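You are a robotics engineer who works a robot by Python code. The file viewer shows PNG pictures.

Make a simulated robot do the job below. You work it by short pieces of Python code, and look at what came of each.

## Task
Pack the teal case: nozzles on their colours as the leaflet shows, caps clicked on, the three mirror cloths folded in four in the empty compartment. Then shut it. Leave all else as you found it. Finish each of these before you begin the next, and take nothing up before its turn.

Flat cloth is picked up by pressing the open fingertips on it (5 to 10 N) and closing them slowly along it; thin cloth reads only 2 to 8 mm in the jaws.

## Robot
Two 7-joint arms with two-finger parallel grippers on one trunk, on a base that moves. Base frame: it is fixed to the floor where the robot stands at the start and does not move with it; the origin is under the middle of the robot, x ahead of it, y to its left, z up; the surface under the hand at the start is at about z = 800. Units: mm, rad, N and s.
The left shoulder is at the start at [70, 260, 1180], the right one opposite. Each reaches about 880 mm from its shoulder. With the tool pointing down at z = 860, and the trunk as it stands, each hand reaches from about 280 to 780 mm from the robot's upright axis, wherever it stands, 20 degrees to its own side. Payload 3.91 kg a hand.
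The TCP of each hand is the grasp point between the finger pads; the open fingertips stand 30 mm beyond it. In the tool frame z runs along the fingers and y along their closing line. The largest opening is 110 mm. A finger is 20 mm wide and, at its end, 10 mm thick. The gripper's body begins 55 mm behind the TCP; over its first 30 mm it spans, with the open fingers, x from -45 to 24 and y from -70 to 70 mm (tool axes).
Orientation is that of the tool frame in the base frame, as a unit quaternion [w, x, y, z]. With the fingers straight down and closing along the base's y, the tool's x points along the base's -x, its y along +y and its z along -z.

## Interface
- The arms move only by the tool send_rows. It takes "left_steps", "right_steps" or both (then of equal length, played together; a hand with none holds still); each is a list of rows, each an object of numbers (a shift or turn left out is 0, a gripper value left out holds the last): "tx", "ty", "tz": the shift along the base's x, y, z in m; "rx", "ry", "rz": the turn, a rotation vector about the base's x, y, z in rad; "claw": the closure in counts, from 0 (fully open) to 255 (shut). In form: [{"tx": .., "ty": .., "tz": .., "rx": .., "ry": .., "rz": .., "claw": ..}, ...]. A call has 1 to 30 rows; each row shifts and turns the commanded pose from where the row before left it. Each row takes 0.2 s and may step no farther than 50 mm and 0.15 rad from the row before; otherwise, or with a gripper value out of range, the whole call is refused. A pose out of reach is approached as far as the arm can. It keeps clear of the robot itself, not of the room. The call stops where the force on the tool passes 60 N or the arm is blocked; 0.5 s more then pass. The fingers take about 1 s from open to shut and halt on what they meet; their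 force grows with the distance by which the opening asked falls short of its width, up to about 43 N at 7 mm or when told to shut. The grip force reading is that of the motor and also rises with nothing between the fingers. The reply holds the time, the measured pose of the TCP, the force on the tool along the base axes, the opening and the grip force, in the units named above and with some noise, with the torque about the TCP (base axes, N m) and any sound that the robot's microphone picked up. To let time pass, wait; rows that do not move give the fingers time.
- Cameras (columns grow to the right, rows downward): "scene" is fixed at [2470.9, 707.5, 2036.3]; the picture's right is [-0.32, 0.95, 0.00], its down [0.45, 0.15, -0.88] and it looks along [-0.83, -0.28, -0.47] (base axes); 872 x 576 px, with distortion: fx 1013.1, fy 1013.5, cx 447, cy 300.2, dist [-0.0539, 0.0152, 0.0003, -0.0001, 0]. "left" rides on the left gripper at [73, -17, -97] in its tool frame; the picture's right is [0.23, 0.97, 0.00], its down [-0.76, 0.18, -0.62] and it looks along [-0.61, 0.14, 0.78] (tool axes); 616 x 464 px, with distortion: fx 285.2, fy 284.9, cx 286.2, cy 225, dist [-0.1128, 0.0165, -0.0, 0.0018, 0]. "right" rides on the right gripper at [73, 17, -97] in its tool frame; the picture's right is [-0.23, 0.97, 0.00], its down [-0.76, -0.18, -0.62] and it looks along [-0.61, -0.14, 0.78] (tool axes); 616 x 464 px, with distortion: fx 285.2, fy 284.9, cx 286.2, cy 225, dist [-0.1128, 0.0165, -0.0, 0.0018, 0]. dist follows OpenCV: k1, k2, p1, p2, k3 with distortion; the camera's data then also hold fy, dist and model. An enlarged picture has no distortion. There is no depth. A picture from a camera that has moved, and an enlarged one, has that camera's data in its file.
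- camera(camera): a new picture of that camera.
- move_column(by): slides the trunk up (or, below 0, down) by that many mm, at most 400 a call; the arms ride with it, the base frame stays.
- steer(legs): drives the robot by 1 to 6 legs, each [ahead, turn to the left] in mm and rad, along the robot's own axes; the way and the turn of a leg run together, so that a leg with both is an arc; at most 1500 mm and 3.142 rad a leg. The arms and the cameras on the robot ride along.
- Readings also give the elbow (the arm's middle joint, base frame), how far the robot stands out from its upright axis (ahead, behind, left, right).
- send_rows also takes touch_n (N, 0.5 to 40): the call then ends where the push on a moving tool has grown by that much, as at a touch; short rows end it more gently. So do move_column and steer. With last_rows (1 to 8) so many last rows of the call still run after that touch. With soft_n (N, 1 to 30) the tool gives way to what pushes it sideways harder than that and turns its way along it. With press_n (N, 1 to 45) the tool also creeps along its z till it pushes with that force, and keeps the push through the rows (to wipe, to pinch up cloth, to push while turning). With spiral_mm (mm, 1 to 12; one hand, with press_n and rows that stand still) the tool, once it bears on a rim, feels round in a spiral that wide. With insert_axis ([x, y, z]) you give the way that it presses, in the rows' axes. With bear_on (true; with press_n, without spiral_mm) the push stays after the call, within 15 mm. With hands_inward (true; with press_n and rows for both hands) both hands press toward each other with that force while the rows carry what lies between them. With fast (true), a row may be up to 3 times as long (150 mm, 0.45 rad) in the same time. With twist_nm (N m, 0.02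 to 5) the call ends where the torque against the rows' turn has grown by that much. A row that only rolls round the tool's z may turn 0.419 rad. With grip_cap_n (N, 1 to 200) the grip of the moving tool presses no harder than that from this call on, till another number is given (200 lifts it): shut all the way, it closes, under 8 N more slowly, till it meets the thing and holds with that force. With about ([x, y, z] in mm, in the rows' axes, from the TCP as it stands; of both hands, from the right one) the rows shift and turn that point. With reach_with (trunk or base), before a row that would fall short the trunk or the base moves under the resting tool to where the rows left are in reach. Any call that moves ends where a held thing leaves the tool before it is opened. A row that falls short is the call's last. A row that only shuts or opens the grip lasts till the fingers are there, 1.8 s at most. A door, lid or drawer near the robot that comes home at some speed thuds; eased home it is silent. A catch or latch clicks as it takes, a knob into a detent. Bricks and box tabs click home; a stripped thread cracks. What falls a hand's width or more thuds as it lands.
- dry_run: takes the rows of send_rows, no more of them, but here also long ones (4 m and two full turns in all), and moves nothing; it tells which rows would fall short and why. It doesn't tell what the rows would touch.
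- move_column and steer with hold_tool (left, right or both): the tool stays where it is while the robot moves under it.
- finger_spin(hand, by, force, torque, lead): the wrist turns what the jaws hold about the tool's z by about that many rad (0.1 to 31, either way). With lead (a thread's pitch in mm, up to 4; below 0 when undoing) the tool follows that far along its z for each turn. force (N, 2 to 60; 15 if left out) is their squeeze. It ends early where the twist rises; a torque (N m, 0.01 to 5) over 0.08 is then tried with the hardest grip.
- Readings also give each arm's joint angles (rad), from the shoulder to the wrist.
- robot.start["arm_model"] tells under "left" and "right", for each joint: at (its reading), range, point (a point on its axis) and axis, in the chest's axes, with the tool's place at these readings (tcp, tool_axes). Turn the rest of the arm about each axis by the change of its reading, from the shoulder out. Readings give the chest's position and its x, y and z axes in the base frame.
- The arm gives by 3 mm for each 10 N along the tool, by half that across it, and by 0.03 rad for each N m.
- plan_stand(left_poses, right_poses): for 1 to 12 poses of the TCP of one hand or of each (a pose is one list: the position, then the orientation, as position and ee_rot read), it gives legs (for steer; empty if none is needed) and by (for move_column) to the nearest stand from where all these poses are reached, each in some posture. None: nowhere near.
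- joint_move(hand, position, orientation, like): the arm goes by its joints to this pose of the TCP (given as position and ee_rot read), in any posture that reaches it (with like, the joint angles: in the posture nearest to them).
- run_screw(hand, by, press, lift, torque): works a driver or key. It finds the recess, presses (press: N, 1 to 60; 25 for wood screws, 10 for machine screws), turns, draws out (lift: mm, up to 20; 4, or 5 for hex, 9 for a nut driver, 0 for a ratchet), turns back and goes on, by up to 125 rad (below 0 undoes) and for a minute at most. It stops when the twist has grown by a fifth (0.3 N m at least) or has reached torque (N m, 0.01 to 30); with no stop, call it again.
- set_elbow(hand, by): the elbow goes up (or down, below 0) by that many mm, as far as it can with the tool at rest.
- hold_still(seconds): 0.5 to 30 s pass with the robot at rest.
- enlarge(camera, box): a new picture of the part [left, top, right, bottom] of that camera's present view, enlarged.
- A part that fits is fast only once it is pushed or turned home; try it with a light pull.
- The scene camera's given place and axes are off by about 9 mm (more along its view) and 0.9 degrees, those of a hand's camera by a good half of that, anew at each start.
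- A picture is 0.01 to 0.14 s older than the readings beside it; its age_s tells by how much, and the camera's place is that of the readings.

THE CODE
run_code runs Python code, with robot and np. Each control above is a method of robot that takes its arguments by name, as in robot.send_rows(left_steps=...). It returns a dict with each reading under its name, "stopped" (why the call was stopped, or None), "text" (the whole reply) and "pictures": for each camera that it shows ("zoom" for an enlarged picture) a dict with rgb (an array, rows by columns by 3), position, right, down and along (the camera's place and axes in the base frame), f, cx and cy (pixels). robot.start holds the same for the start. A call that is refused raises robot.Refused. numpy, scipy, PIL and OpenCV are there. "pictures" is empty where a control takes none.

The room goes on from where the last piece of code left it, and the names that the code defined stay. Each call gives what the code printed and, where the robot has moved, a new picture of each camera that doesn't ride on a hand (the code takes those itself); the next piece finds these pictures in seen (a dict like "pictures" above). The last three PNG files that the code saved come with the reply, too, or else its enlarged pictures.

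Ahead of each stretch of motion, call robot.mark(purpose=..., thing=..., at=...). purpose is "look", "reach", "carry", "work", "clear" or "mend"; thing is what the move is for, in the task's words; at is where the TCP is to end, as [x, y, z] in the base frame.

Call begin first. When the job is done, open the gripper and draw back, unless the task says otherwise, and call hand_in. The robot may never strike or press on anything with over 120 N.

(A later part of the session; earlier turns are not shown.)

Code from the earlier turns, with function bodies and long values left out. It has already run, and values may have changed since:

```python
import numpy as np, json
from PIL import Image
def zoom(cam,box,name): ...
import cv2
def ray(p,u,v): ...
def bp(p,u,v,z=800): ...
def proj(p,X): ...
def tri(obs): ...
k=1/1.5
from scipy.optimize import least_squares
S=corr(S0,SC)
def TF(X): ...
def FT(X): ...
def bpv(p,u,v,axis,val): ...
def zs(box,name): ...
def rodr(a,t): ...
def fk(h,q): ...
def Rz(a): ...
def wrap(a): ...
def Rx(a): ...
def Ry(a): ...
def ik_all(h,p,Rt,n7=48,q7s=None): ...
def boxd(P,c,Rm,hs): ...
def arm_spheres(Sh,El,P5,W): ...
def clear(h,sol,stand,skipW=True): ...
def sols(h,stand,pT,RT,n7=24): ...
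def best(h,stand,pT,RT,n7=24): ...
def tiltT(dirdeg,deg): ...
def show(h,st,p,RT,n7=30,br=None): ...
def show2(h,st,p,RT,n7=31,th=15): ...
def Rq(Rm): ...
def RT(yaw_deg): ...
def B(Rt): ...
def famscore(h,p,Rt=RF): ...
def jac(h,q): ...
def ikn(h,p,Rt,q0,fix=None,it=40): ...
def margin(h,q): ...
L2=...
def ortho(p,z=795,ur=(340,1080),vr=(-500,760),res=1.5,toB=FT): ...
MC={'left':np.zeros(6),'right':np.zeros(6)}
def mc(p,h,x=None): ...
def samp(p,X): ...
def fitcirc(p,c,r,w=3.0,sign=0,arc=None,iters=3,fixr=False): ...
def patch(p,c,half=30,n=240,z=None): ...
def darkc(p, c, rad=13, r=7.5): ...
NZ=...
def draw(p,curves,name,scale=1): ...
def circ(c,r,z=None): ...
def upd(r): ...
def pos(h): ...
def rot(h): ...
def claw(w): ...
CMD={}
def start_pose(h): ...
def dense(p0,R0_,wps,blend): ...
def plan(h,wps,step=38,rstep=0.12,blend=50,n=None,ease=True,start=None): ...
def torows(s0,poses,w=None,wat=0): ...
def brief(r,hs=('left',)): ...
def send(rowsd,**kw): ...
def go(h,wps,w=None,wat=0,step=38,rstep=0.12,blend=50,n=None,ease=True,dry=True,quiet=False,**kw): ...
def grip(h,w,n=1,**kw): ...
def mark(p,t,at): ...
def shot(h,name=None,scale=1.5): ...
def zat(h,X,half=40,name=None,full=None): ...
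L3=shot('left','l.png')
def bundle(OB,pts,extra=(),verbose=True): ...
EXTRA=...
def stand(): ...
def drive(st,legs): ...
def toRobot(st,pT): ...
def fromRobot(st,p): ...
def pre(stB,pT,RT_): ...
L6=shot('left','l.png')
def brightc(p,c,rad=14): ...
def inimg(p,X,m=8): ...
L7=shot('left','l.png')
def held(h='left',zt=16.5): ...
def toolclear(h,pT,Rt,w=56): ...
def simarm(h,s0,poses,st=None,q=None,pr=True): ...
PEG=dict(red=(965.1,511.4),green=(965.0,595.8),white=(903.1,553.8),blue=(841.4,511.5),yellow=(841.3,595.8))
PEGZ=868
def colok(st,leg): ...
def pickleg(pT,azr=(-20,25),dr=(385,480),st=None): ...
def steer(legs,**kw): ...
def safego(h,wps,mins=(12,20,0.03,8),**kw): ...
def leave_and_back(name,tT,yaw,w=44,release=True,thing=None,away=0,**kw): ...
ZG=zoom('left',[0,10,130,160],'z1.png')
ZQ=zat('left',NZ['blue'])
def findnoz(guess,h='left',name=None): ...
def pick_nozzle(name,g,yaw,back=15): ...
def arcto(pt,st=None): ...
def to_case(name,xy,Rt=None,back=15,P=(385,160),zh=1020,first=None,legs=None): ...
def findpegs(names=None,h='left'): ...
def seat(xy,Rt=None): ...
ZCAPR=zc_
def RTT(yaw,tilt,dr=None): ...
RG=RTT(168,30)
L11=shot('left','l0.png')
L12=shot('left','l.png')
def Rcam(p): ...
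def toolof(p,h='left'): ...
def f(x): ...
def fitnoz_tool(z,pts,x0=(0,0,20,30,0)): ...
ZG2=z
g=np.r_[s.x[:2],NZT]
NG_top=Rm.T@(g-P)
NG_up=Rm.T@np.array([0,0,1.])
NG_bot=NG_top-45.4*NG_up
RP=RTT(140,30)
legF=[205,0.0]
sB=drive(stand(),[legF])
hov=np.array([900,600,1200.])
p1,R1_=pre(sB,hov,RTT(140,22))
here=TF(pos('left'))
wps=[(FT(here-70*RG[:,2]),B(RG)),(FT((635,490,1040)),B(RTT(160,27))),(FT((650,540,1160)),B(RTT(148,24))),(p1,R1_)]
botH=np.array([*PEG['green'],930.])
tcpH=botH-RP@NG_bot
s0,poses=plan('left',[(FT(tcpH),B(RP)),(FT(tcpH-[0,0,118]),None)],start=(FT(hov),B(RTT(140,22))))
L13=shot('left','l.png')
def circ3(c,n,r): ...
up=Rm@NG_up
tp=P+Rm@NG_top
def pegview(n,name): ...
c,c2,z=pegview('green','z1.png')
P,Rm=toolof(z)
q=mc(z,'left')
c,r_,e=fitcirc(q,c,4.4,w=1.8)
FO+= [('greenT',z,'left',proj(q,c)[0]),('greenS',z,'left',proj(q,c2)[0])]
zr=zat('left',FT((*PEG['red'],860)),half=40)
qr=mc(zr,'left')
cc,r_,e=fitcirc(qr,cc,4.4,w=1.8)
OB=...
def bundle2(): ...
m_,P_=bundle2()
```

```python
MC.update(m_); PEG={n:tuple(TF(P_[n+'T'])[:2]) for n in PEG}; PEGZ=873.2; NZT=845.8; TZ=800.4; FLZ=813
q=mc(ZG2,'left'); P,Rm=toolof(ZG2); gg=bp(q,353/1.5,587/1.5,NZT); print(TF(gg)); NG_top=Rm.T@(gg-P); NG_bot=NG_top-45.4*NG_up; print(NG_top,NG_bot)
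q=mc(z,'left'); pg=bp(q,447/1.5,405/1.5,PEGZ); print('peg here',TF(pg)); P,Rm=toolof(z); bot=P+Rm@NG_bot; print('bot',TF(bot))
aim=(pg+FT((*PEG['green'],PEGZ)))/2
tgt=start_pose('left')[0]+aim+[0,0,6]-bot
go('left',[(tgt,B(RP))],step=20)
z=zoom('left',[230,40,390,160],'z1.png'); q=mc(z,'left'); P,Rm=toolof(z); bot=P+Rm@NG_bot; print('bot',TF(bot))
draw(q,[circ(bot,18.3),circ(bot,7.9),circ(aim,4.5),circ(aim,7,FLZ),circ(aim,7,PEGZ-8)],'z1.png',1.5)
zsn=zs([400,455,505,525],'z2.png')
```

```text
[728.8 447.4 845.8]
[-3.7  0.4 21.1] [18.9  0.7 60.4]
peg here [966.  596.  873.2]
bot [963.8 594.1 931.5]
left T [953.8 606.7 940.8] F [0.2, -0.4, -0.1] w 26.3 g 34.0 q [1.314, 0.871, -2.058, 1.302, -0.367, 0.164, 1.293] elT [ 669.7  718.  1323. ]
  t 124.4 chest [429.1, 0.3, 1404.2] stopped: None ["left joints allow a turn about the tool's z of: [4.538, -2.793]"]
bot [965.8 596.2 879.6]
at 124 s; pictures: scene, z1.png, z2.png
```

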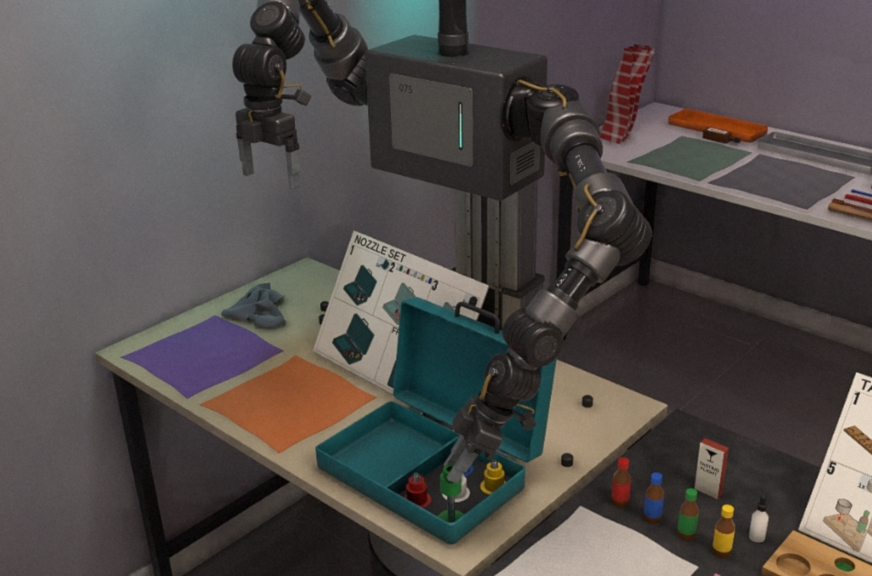

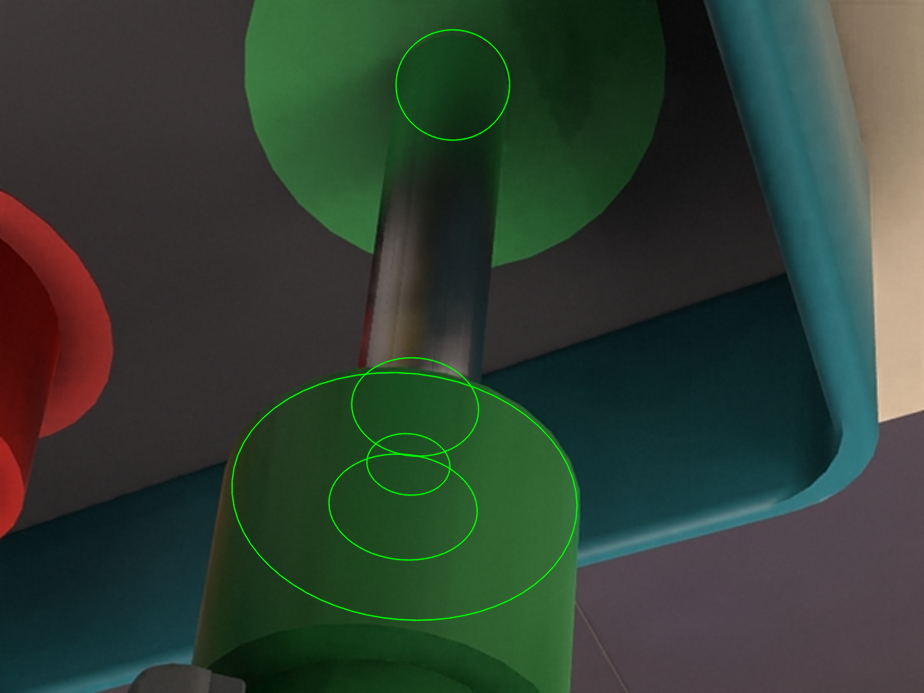

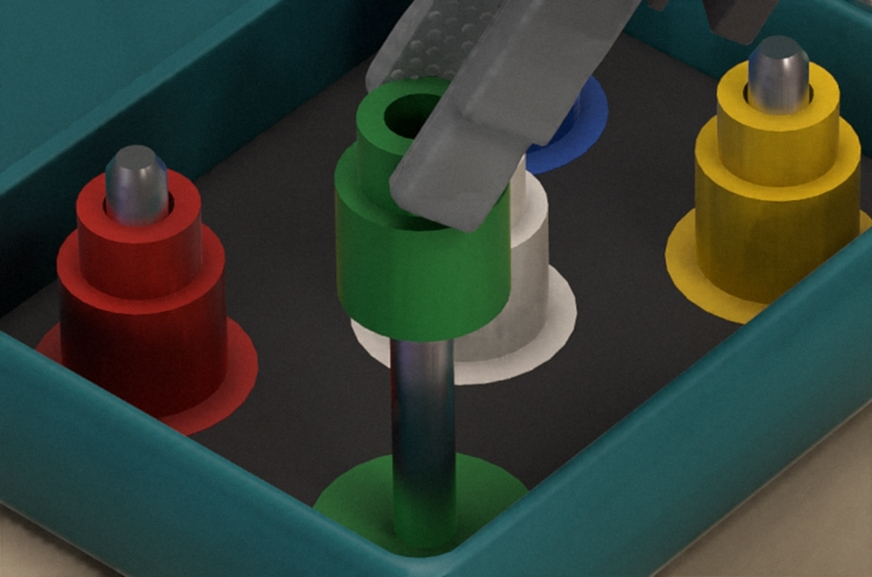

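```python
p=CMD['left'][0]
r=go('left',[(p+[0,0,-71],B(RP))],step=10,touch_n=6,ease=False)
z=zoom('left',[200,80,420,245],'z1.png'); P,Rm=toolof(z); print('bot',TF(P+Rm@NG_bot))
zsn=zs([400,440,520,525],'z2.png')
```

```text
left T [954.5 606.3 873.6] F [0.6, -0.3, 0.1] w 26.3 g 34.3 q [1.147, 0.768, -2.025, 1.084, -0.271, 0.229, 1.25] elT [ 679.8  689.7 1272. ]
  t 128.1 chest [429.1, 0.3, 1404.1] stopped: stopped in row 8 (left hand): the force on the tool changed by as much as was asked; the commanded pose now lies on the row's line, as far along as the tool got ["left joints allow a turn about the tool's z of: [4.538, -6.283]", "stopped in row 8 (left hand): the force on the tool changed by as much as was asked; the commanded pose now lies on the row's line, as far along as the tool got"]
bot [966.7 595.7 812.4]
at 128 s; pictures: scene, z1.png, z2.png
```

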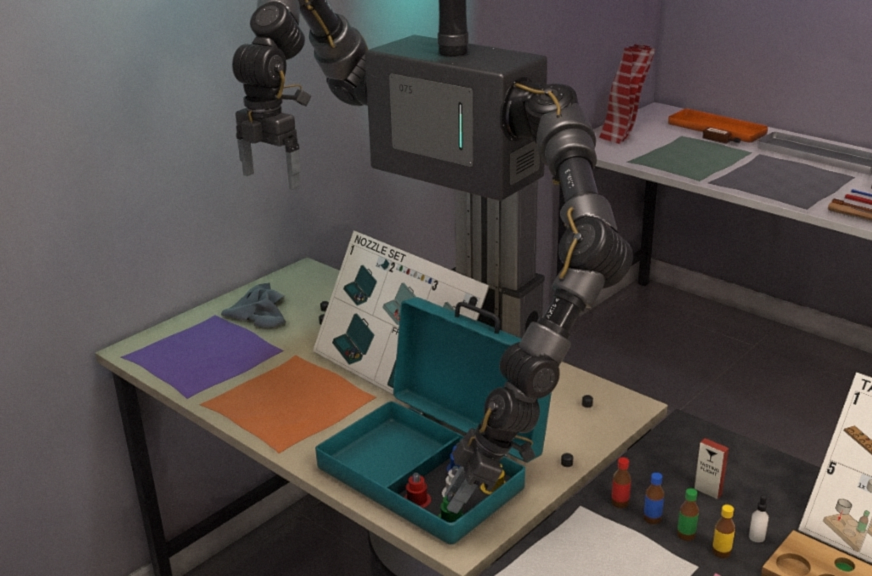

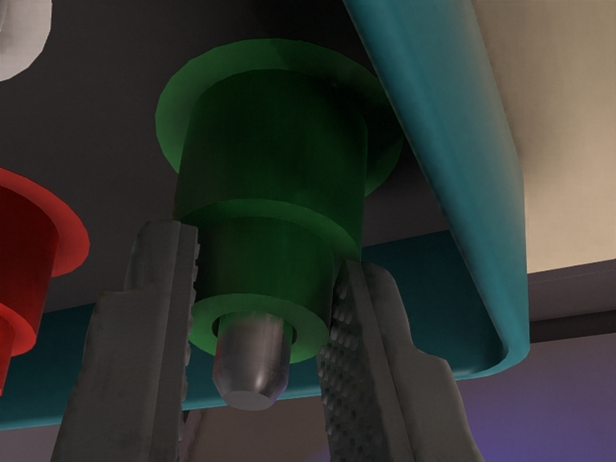

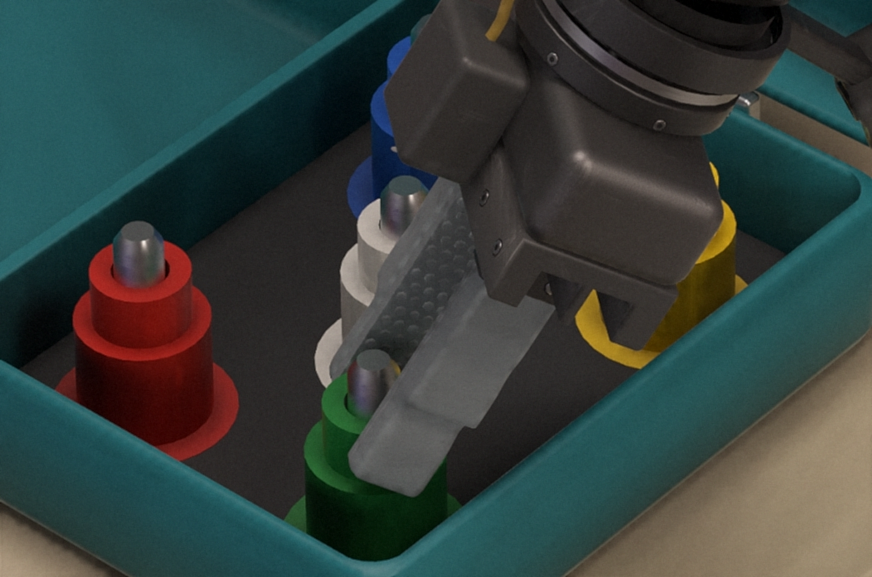

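```python
q=mc(L3,'left'); c=bp(q,193*k,143*k,821); c,r_,e=fitcirc(q,c,8,w=2); print('c3 top',TF(c),r_,e)
q2=mc(L2,'left'); c_=bp(q2,319*k,50*k,821); c_,r_,e=fitcirc(q2,c_,8,w=2); print('c3 top',TF(c_),r_,e)
X,e=tri([(q,*proj(q,c)[0]),(q2,*proj(q2,c_)[0])]); print(TF(X),e)
draw(q,[circ(c,8),circ(c,11.5,817),circ(c,11.5,TZ)],'o.png',4); Image.open('o.png').crop((380,230,700,500)).resize((960,810)).save('o.png')
q=mc(ZCAPR,'right'); CAP={'c3':TF(c)}
for n,uv in dict(c1=(219,318),c2=(381,211)).items():
    c,r_,e=fitcirc(q,bp(q,*uv,821),8,w=2); print(n,TF(c),r_,e); CAP[n]=TF(c)
q=mc(L11,'left')
for n,uv in dict(c4=(455,77),c5=(584,11)).items(): CAP[n]=TF(bp(q,uv[0]*k,uv[1]*k,821))
q=mc(L12,'left'); print(TF(bp(q,908*k,163*k,821))); print(CAP)
R5_=RTT(140,10); tip=np.array([*CAP['c5'][:2],805.]); tcp5=tip-30*R5_[:,2]; here=TF(pos('left'))
wps5=[(FT(here-45*RP[:,2]),None),(FT((900,720,1010)),B(RTT(140,15))),(FT((740,765,1010)),B(R5_)),(FT(tcp5-65*R5_[:,2]+[0,5,0]),None)]
s0,poses=plan('left',wps5+[(FT(tcp5),None)],blend=70); q=simarm('left',s0,poses)
print('bottle',TF(tri([(mc(L6,'left'),165*k,222*k),(mc(L7,'left'),64*k,354*k),(S,624,461)])[0]))
```

```text
c3 top [486.6 563.2 821. ] 10.5541385011194 0.41203430455962253
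c3 top [486.4 564.6 821. ] 10.644315237564195 0.35501074277779265
[485.8 565.  817.7] [0.4, 0.4]
c1 [ 557.7 -191.6  821. ] 10.016240618893091 0.25498272168445635
c2 [ 606.9 -143.   821. ] 9.740251113055457 0.2815155550685597
[683.3 647.5 821. ]
{'c3': array([486.6, 563.2, 821. ]), 'c1': array([ 557.7, -191.6,  821. ]), 'c2': array([ 606.9, -143. ,  821. ]), 'c4': array([638.8, 523.2, 821. ]), 'c5': array([683.1, 645.6, 821. ])}
sim arm,trunk,joint,tool [31.24, 240.23, 0.21, 26.7] q [1.14, 1.1, -2.35, 1.71, -0.25, -0.25, 1.22]
bottle [716.3 799.3 895.1]
at 128 s; pictures: o.png
```

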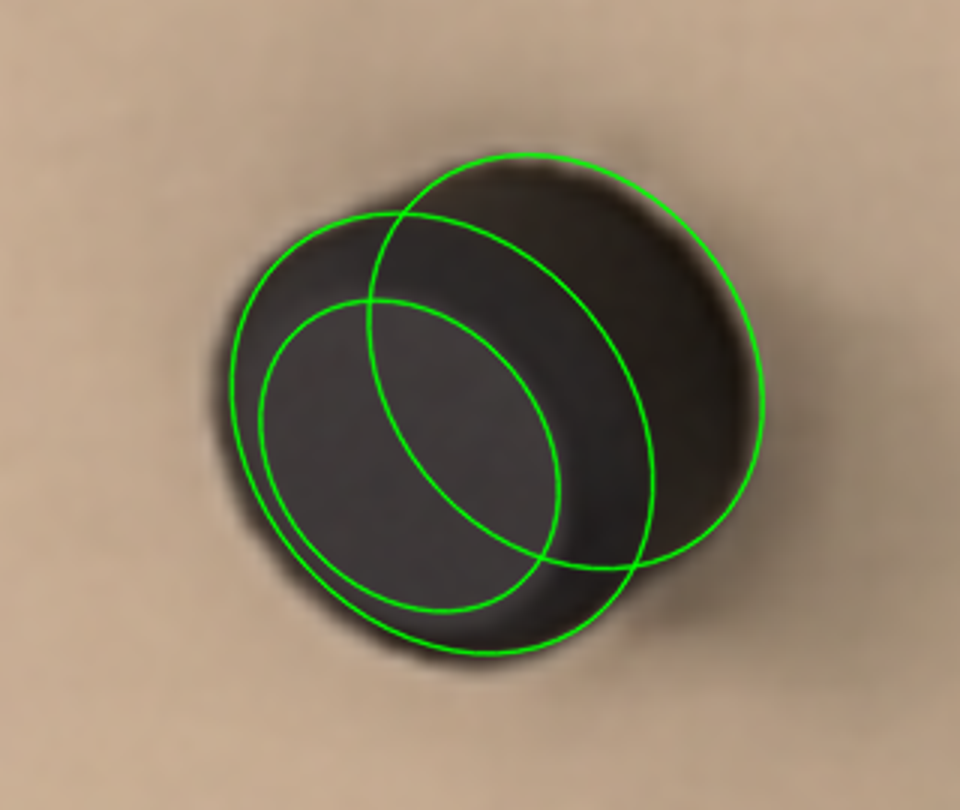

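```python
CS=dict(r=11.6,h1=17.5,h=21.3,rt=8.2)
def capcurves(c,up=np.array([0,0,1.]),cs=CS):
    return [circ3(c,up,cs['r']),circ3(c+up*cs['h1'],up,cs['r']),circ3(c+up*cs['h'],up,cs['rt'])]
def fitcap(q,guess,name=None,shape=False):
    g=np.array([guess[0],guess[1],TZ]); im=q['rgb'].astype(np.float32).mean(2); uv=proj(q,g+[0,0,10])[0]
    rp=np.linalg.norm(proj(q,g+[0,0,10]+q['right']*11.6)[0]-uv)
    yy,xx=np.mgrid[:im.shape[0],:im.shape[1]]; near=np.hypot(xx-uv[0],yy-uv[1])
    fg=np.percentile(im[near<rp*0.8],60); bg=np.percentile(im[(near>1.9*rp)&(near<2.4*rp)],25)
    m=((cv2.GaussianBlur(im,(0,0),1)<fg+(bg-fg)*0.35)&(near<2.2*rp)).astype(np.uint8); m=cv2.morphologyEx(m,cv2.MORPH_OPEN,np.ones((5,5)))
    cn=max(cv2.findContours(m,cv2.RETR_EXTERNAL,cv2.CHAIN_APPROX_NONE)[0],key=cv2.contourArea)[:,0].astype(float)
    cn=cn[::max(1,len(cn)//120)]
    def f(x):
        cs=dict(CS) if not shape else dict(r=x[2],h1=x[3],h=x[3]+3.8,rt=8.2)
        pts=np.vstack([proj(q,cv_) for cv_ in capcurves(np.r_[x[:2],TZ],cs=cs)])
        from scipy.spatial import ConvexHull
        E=ConvexHull(pts).equations; return ((cn@E[:,:2].T+E[:,2]).max(1)+0.5)*11.6/rp
    s=least_squares(f,np.r_[g[:2],11.6,17.5][:4 if shape else 2],loss='cauchy',f_scale=0.2,diff_step=1e-5)
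    c=np.r_[s.x[:2],TZ]; print('cap',TF(c),s.x[2:].round(2).tolist(),'res',round(float(np.median(np.abs(f(s.x)))),2))
    if name: draw(q,capcurves(c),name,1.5)
    return c
mark('clear','green nozzle',pos('left')); grip('left',38)
mark('reach','cap',FT(tcp5))
safego('left',wps5,blend=70,step=40,w=44,wat=1)
z=zat('left',FT(CAP['c5']),half=45); q=mc(z,'left'); fitcap(q,FT(CAP['c5']),shape=True); c5=fitcap(q,FT(CAP['c5']),'z1.png')
zsn=zs([385,425,530,521],'z2.png')
```

```text
left T [953.8 606.3 873.1] F [0.5, -0.4, -0.3] w 38.5 g 0.1 q [1.145, 0.764, -2.023, 1.077, -0.276, 0.239, 1.253] elT [ 680.2  688.8 1271. ]
  t 128.9 chest [429.0, 0.2, 1404.2] stopped: None ["left joints allow a turn about the tool's z of: [4.538, -6.283]"]
sim arm,trunk,joint,tool [41.33, 240.1, 0.22, 25.49] q [1.32, 1.27, -2.34, 1.88, -0.42, -0.27, 1.19]
left T [671.4 661.  898.2] F [0.0, -0.1, 0.2] w 44.3 g 0.0 q [1.164, 1.306, -2.129, 1.88, -0.487, -0.291, 1.161] elT [ 517.5  790.  1340. ]
  t 132.2 chest [429.2, 0.2, 1403.9] stopped: None ["left joints allow a turn about the tool's z of: [4.189, -1.745]"]
cap [683.4 650.9 800.4] [11.88, 16.92] res 0.04
cap [683.2 651.1 800.4] [] res 0.12
at 132 s; pictures: scene, z1.png, z2.png
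```

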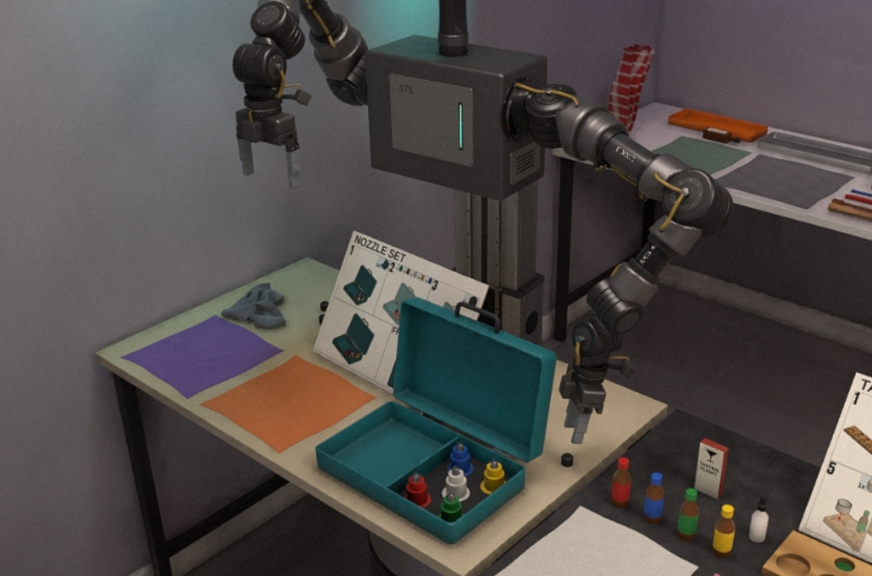

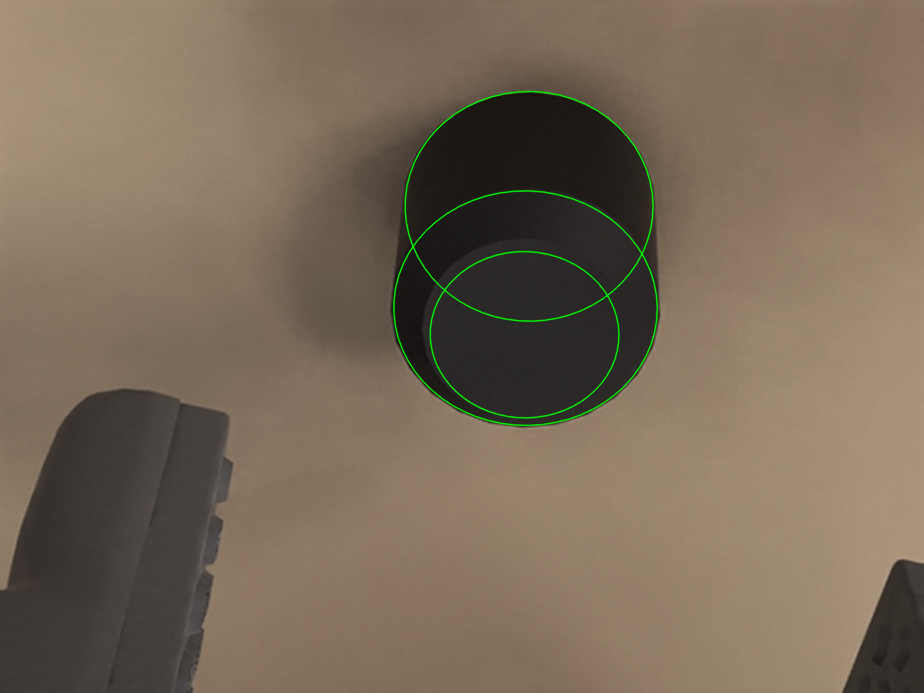

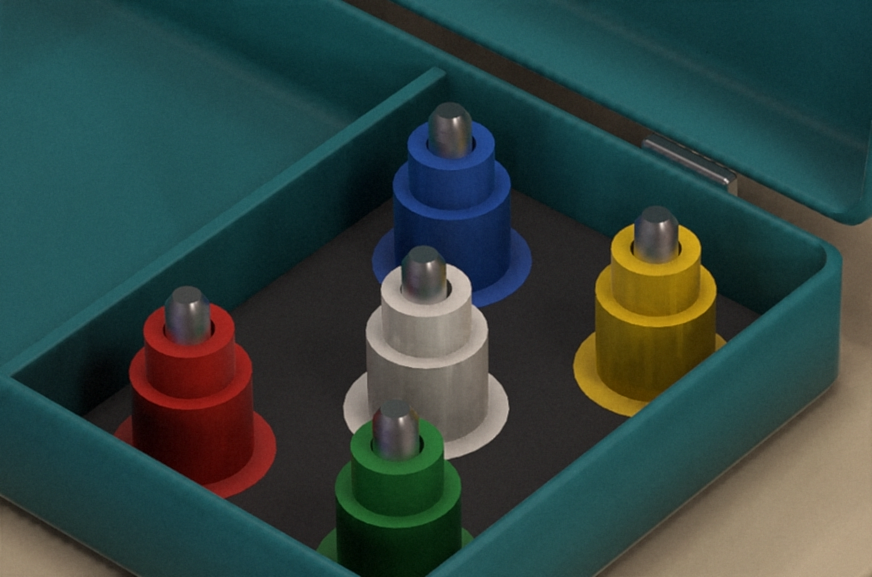

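```python
CS.update(r=11.85,h1=17.0,h=20.3,rt=9.0)
def rel_target(z,Pdes):
    """commanded position that brings the camera-derived TCP to Pdes"""
    P,Rm=toolof(z); return start_pose('left')[0]+(Pdes-P)
def cap_inhand(c,name='z1.png'):
    z=robot.enlarge(camera='left',box=[245,130,345,205+25])['pictures']['zoom']; P,Rm=toolof(z)
    t=Rm.T@(c-P); up=Rm.T@np.array([0,0,1.]); t[1]=t[1]*0.3
    show_inhand(t,up,name,z); print('cap bottom in tool',t); return t,up
def show_inhand(t,up,name,z=None):
    z=robot.enlarge(camera='left',box=[245,130,345,205+25])['pictures']['zoom'] if z is None else z
    P,Rm=toolof(z); q=mc(z,'left'); q['rgb']=np.clip(255*(z['rgb']/255.)**0.55,0,255).astype(np.uint8)
    draw(q,capcurves(P+Rm@t,Rm@up),name,1.5)
c5=fitcap(q,c5)
Pdes=c5+[0,0,5.5]-30*B(R5_)[:,2]
tgt=rel_target(z,Pdes)
go('left',[(tgt-20*B(R5_)[:,2],None),(tgt,B(R5_))],step=22,blend=10,w=38,quiet=True)
grip('left',0,grip_cap_n=200)
CT,CU=cap_inhand(c5)
```

```text
cap [683.3 651.  800.4] [] res 0.04
left T [677.7 657.  835.8] F [0.1, 0.0, 0.4] w 22.7 g 42.9 q [1.009, 1.166, -2.126, 1.695, -0.337, -0.255, 1.143] elT [ 549.2  772.4 1298. ]
  t 134.2 chest [428.9, 0.3, 1403.9] stopped: None ["left joints allow a turn about the tool's z of: [4.189, -1.92]"]
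cap bottom in tool [ 0.4 -0.  36.1]
at 134 s; pictures: scene, z1.png
```

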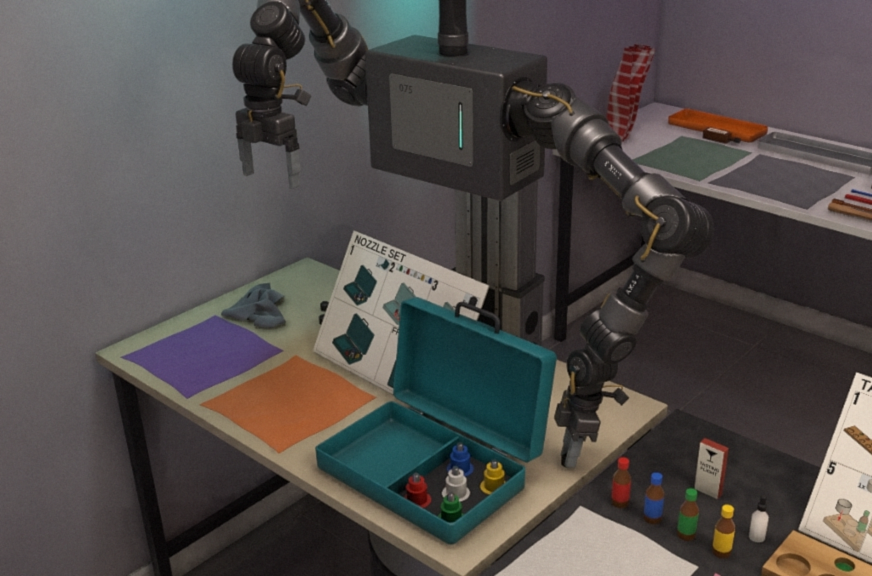

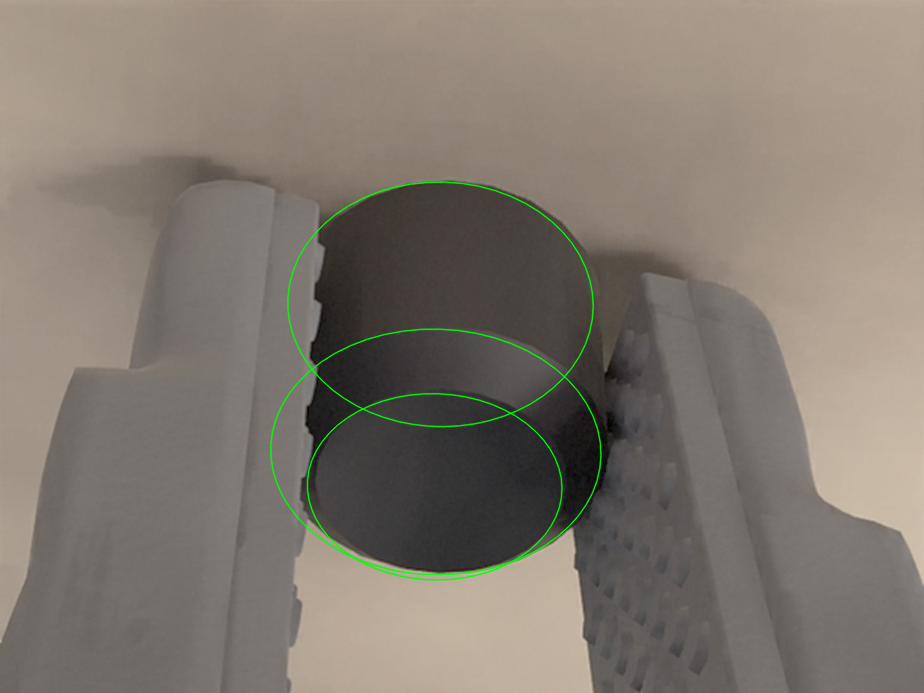

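```python
CT[1]=0.4
def findpegtop(n,name=None):
    z=zat('left',FT((*PEG[n],PEGZ)),half=45); q=mc(z,'left'); g=FT((*PEG[n],PEGZ)); best_=None
    for dx,dy in ((0,0),(1.2,0),(-1.2,0),(0,1.2),(0,-1.2)):
        c,r_,e=fitcirc(q,g+[dx,dy,0],4.45,w=1.2,fixr=True)
        if best_ is None or e<best_[2]: best_=(c,r_,e)
    c,r_,e=best_; print('peg',n,TF(c),'off',TF(c)[:2]-PEG[n],round(e,2))
    if name: draw(q,[circ(c,4.45),circ(c,7,PEGZ-7)],name,1.5)
    return c,e,z
n='green'; tcpH=np.array([*PEG[n],PEGZ+30])-R5_@CT; here=TF(pos('left'))
mark('carry','cap',FT(tcpH-[0,0,44]))
safego('left',[(FT(here-70*R5_[:,2]+[0,8,0]),None),(FT((730,760,1010)),None),(FT((900,730,1020)),None),(FT(tcpH+[0,0,40]),None),(FT(tcpH),B(R5_))],blend=[40,70,70,30],step=40)
c,e,z=findpegtop(n,'z1.png'); show_inhand(CT,CU,'z2.png')
```

```text
sim arm,trunk,joint,tool [42.45, 233.1, 0.44, 32.94] q [1.33, 0.68, -1.91, 1.11, -0.88, 0.09, 1.27]
left T [961.8 599.7 939.3] F [-0.4, -0.3, 0.1] w 22.7 g 43.3 q [1.312, 0.681, -1.883, 1.11, -0.887, 0.073, 1.258] elT [ 721.7  665.4 1316. ]
  t 137.9 chest [429.0, 0.2, 1405.1] stopped: None ["left joints allow a turn about the tool's z of: [4.538, -2.094]"]
peg green [966.5 595.7 873.2] off [ 0.4 -0.5] 0.14
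at 138 s; pictures: scene, z1.png, z2.png
```

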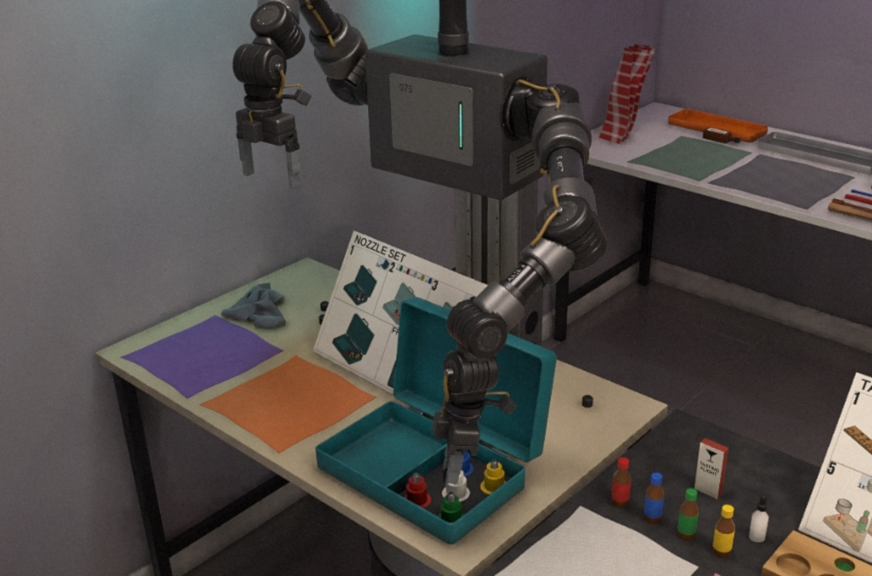

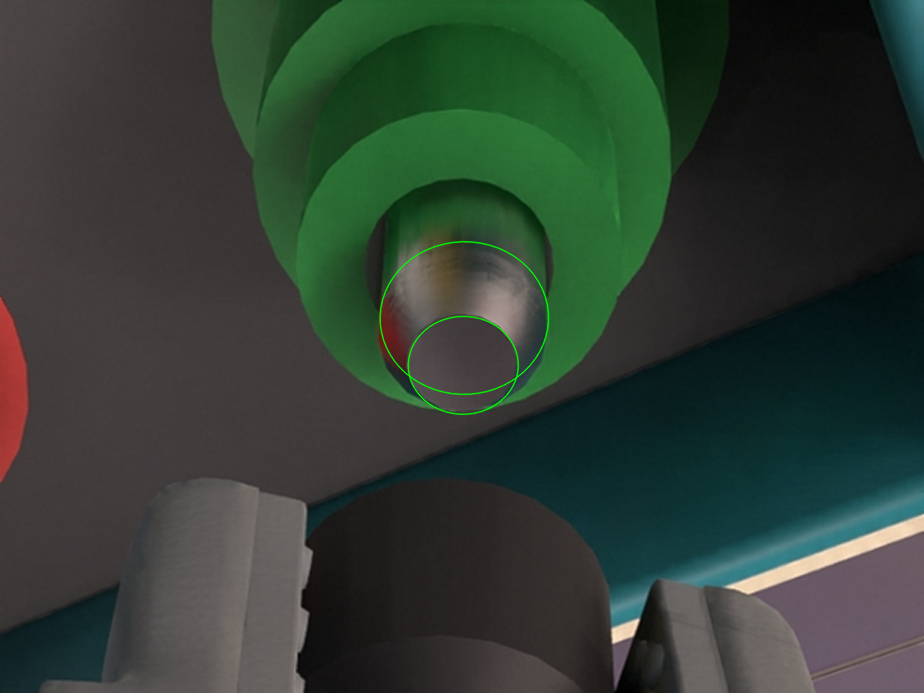

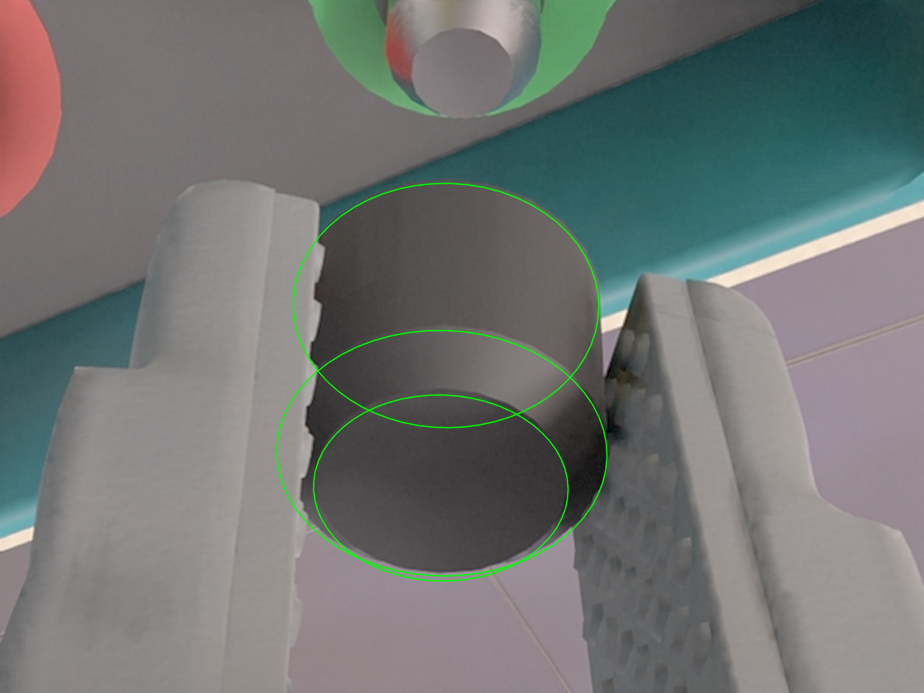

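```python
CT[0]+=0.3
def capbot():
    z=shot('left'); P,Rm=toolof(z); return TF(P+Rm@CT)
P,Rm=toolof(z); tgt=start_pose('left')[0]+(c+[0,0,3]-(P+Rm@CT))
go('left',[(tgt,B(R5_))],step=15,quiet=True); b=capbot(); print('cap bottom',b)
mark('work','cap',tgt-[0,0,17])
e=TF(c)-b; e[2]=0
r=go('left',[(tgt+FT(e)*0.8-[0,0,2],None),(tgt+FT(e)*0.8-[0,0,22],B(R5_))],step=3,touch_n=10,ease=False,blend=0); print(capbot())
zsn=zs([415,465,487,513],'z2.png')
```

```text
cap bottom [966.6 596.5 876.2]
left T [960.5 601.4 897.1] F [0.6, -0.1, -0.3] w 22.7 g 43.0 q [1.244, 0.623, -1.93, 0.986, -0.798, 0.122, 1.23] elT [ 727.4  648.3 1290. ]
  t 140.9 chest [428.5, 0.2, 1404.5] stopped: stopped in row 8 (left hand): the force on the tool changed by as much as was asked; the commanded pose now lies on the row's line, as far along as the tool got ["left joints allow a turn about the tool's z of: [4.538, -6.283]", 'heard: snap', "stopped in row 8 (left hand): the force on the tool changed by as much as was asked; the commanded pose now lies on the row's line, as far along as the tool got"]
[966.2 595.9 861.7]
at 141 s; pictures: scene, z2.png
```

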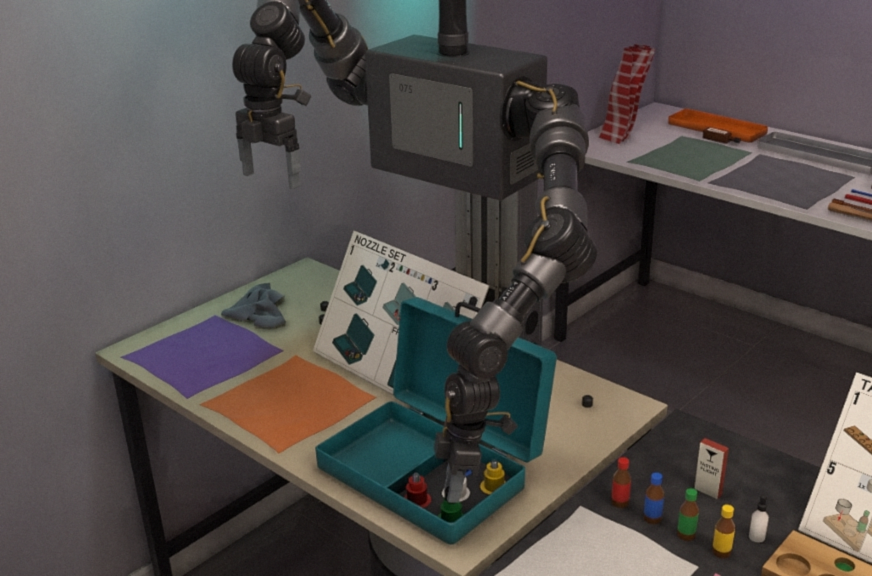

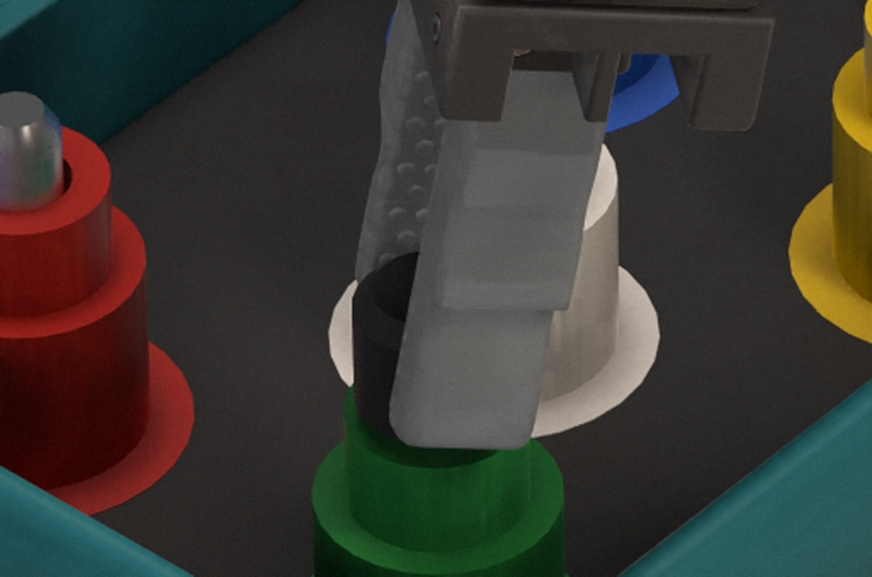

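```python
def pulltest(d=1.5):
    z0=pos('left')[2]
    r=upd(robot.send_rows(left_steps=[dict(tz=d/1000),{},{},{}])); brief(r); CMD.clear(); print('rise',pos('left')[2]-z0); return r
mark('work','cap',pos('left')+[0,0,1.5])
r=pulltest(); show_inhand(CT,CU,'z1.png')
```

```text
left T [960.6 601.3 897.1] F [-1.4, 1.8, -1.5] w 22.7 g 42.8 q [1.244, 0.621, -1.93, 0.986, -0.799, 0.12, 1.232] elT [ 727.4  648.3 1291. ]
  t 141.8 chest [429.1, 0.5, 1404.6] stopped: None ["left joints allow a turn about the tool's z of: [4.538, -6.283]"]
rise 0.0
at 142 s; pictures: scene, z1.png
```

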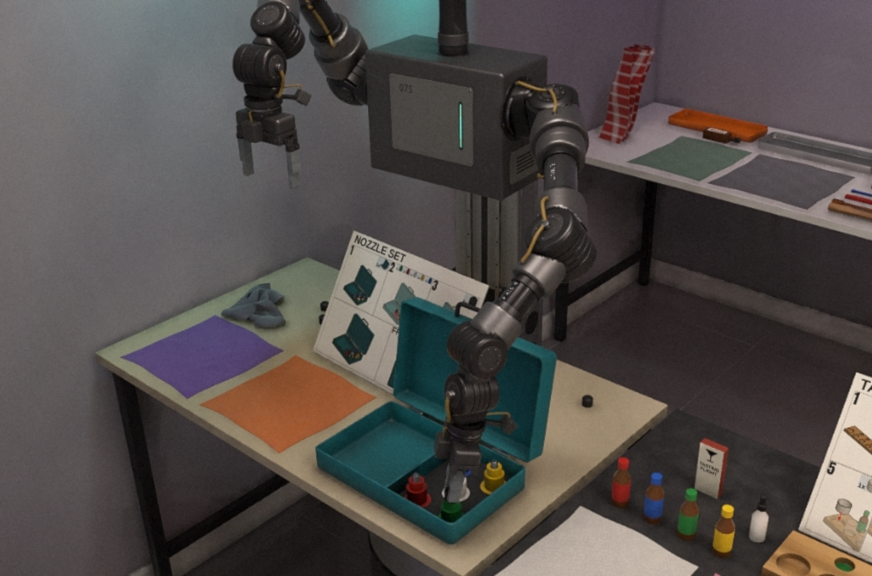

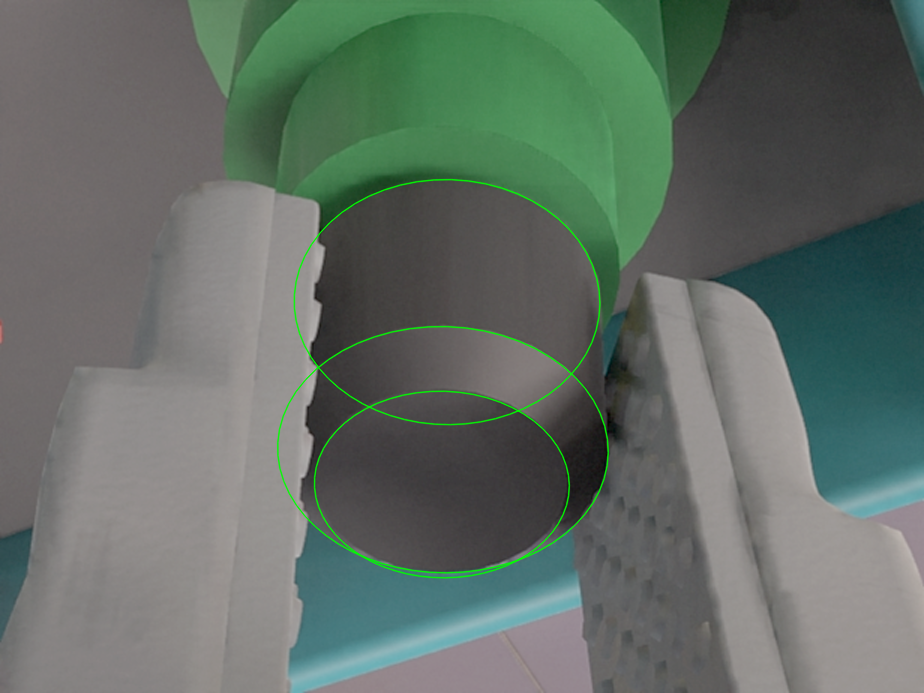

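```python
def leave_case(name,tT,Rt,thing='cap',w=36,back=20,midyaw=None,**kw):
    leg,sB=pickleg(tT,**kw); hov=np.array([tT[0]-back,tT[1],1185])
    p1,R1_=pre(sB,hov,Rt); here=TF(pos('left'))
    mark('clear',thing,pos('left')); grip('left',w)
    mark('reach',name,FT(tT))
    up=np.array([max(here[0]-20,885),here[1],1150]); mid=here+[0 if here[0]>860 else 4,0,70]
    safego('left',[(FT(mid),None),(FT(up),None if midyaw is None else B(RT(midyaw))),(p1,R1_)],blend=[30,70],step=45,rstep=0.14,w=44,wat=1)
    steer([leg]); return leg
def pick_cap(g,Rt,back=20):
    g=np.array([g[0],g[1],TZ])
    safego('left',[(FT((g[0]-back,g[1],990)),B(Rt)),(FT((g[0],g[1],895)),None)],step=42)
    z=zat('left',FT(g),half=45); q=mc(z,'left'); c=fitcap(q,FT(g)); c=fitcap(q,c,'z2.png')
    if np.linalg.norm(TF(c)-g)>10: raise RuntimeError('off')
    tgt=rel_target(z,c+[0,0,35.5])
    go('left',[(tgt+[0,0,22],None),(tgt,B(Rt))],step=22,blend=10,w=36,quiet=True)
    grip('left',0,grip_cap_n=200)
    t,u=cap_inhand(c); t[1]=0.4
    return t,u
leave_case('cap',(*CAP['c4'][:2],835),RT(120),dr=(360,480),azr=(-20,28))
CT,CU=pick_cap(CAP['c4'],RT(120))
```

```text
leg [-140.0, 0.03] stand [259.6 143.2] 7.118484970630104 az 11.21642950645229 D 360.26795984471977
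left T [961.1 600.1 898.9] F [0.2, -0.1, -0.3] w 35.6 g 0.1 q [1.248, 0.623, -1.929, 0.991, -0.801, 0.12, 1.232] elT [ 728.4  648.7 1292. ]
  t 142.5 chest [428.9, -0.1, 1404.7] stopped: None ["left joints allow a turn about the tool's z of: [4.538, -6.283]"]
sim arm,trunk,joint,tool [124.77, 229.18, 0.14, 41.5] q [2.02, 0.91, -2.02, 2.3, -1.33, 0.14, 1.74]
left T [ 768.8  528.9 1184.5] F [0.2, 0.1, -0.1] w 43.6 g 0.1 q [2.063, 0.897, -2.087, 2.307, -1.286, 0.136, 1.752] elT [ 650.4  723.2 1512. ]
  t 145.4 chest [429.2, 0.3, 1404.2] stopped: None ["left joints allow a turn about the tool's z of: [4.712, -1.222]"]
stand [261.2 143.2] 7.1 stopped None L [ 619.6  524.8 1184. ] R [ 786.9  123.8 1368.3]
sim arm,trunk,joint,tool [36.06, 237.99, 0.2, 26.48] q [1.35, 0.72, -2.21, 1.76, -0.81, -0.29, 1.37]
left T [637.8 523.4 895.4] F [-0.1, -0.2, 0.2] w 43.6 g 0.1 q [1.311, 0.749, -2.131, 1.756, -0.864, -0.312, 1.346] elT [ 546.7  681.1 1312. ]
  t 149.6 chest [294.5, 37.5, 1403.7] stopped: None ["left joints allow a turn about the tool's z of: [4.363, -1.745]"]
cap [638.4 522.1 800.4] [] res 0.05
cap [638.4 522.1 800.4] [] res 0.05
left T [638.2 523.6 836.2] F [0.0, -0.1, 0.3] w 23.0 g 43.2 q [1.187, 0.681, -2.15, 1.574, -0.74, -0.297, 1.251] elT [ 549.4  660.6 1273. ]
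  t 151.4 chest [294.7, 37.3, 1404.9] stopped: None ["left joints allow a turn about the tool's z of: [4.363, -1.92]"]
cap bottom in tool [ 0.9  0.  35.8]
at 151 s; pictures: scene, z2.png, z1.png
```

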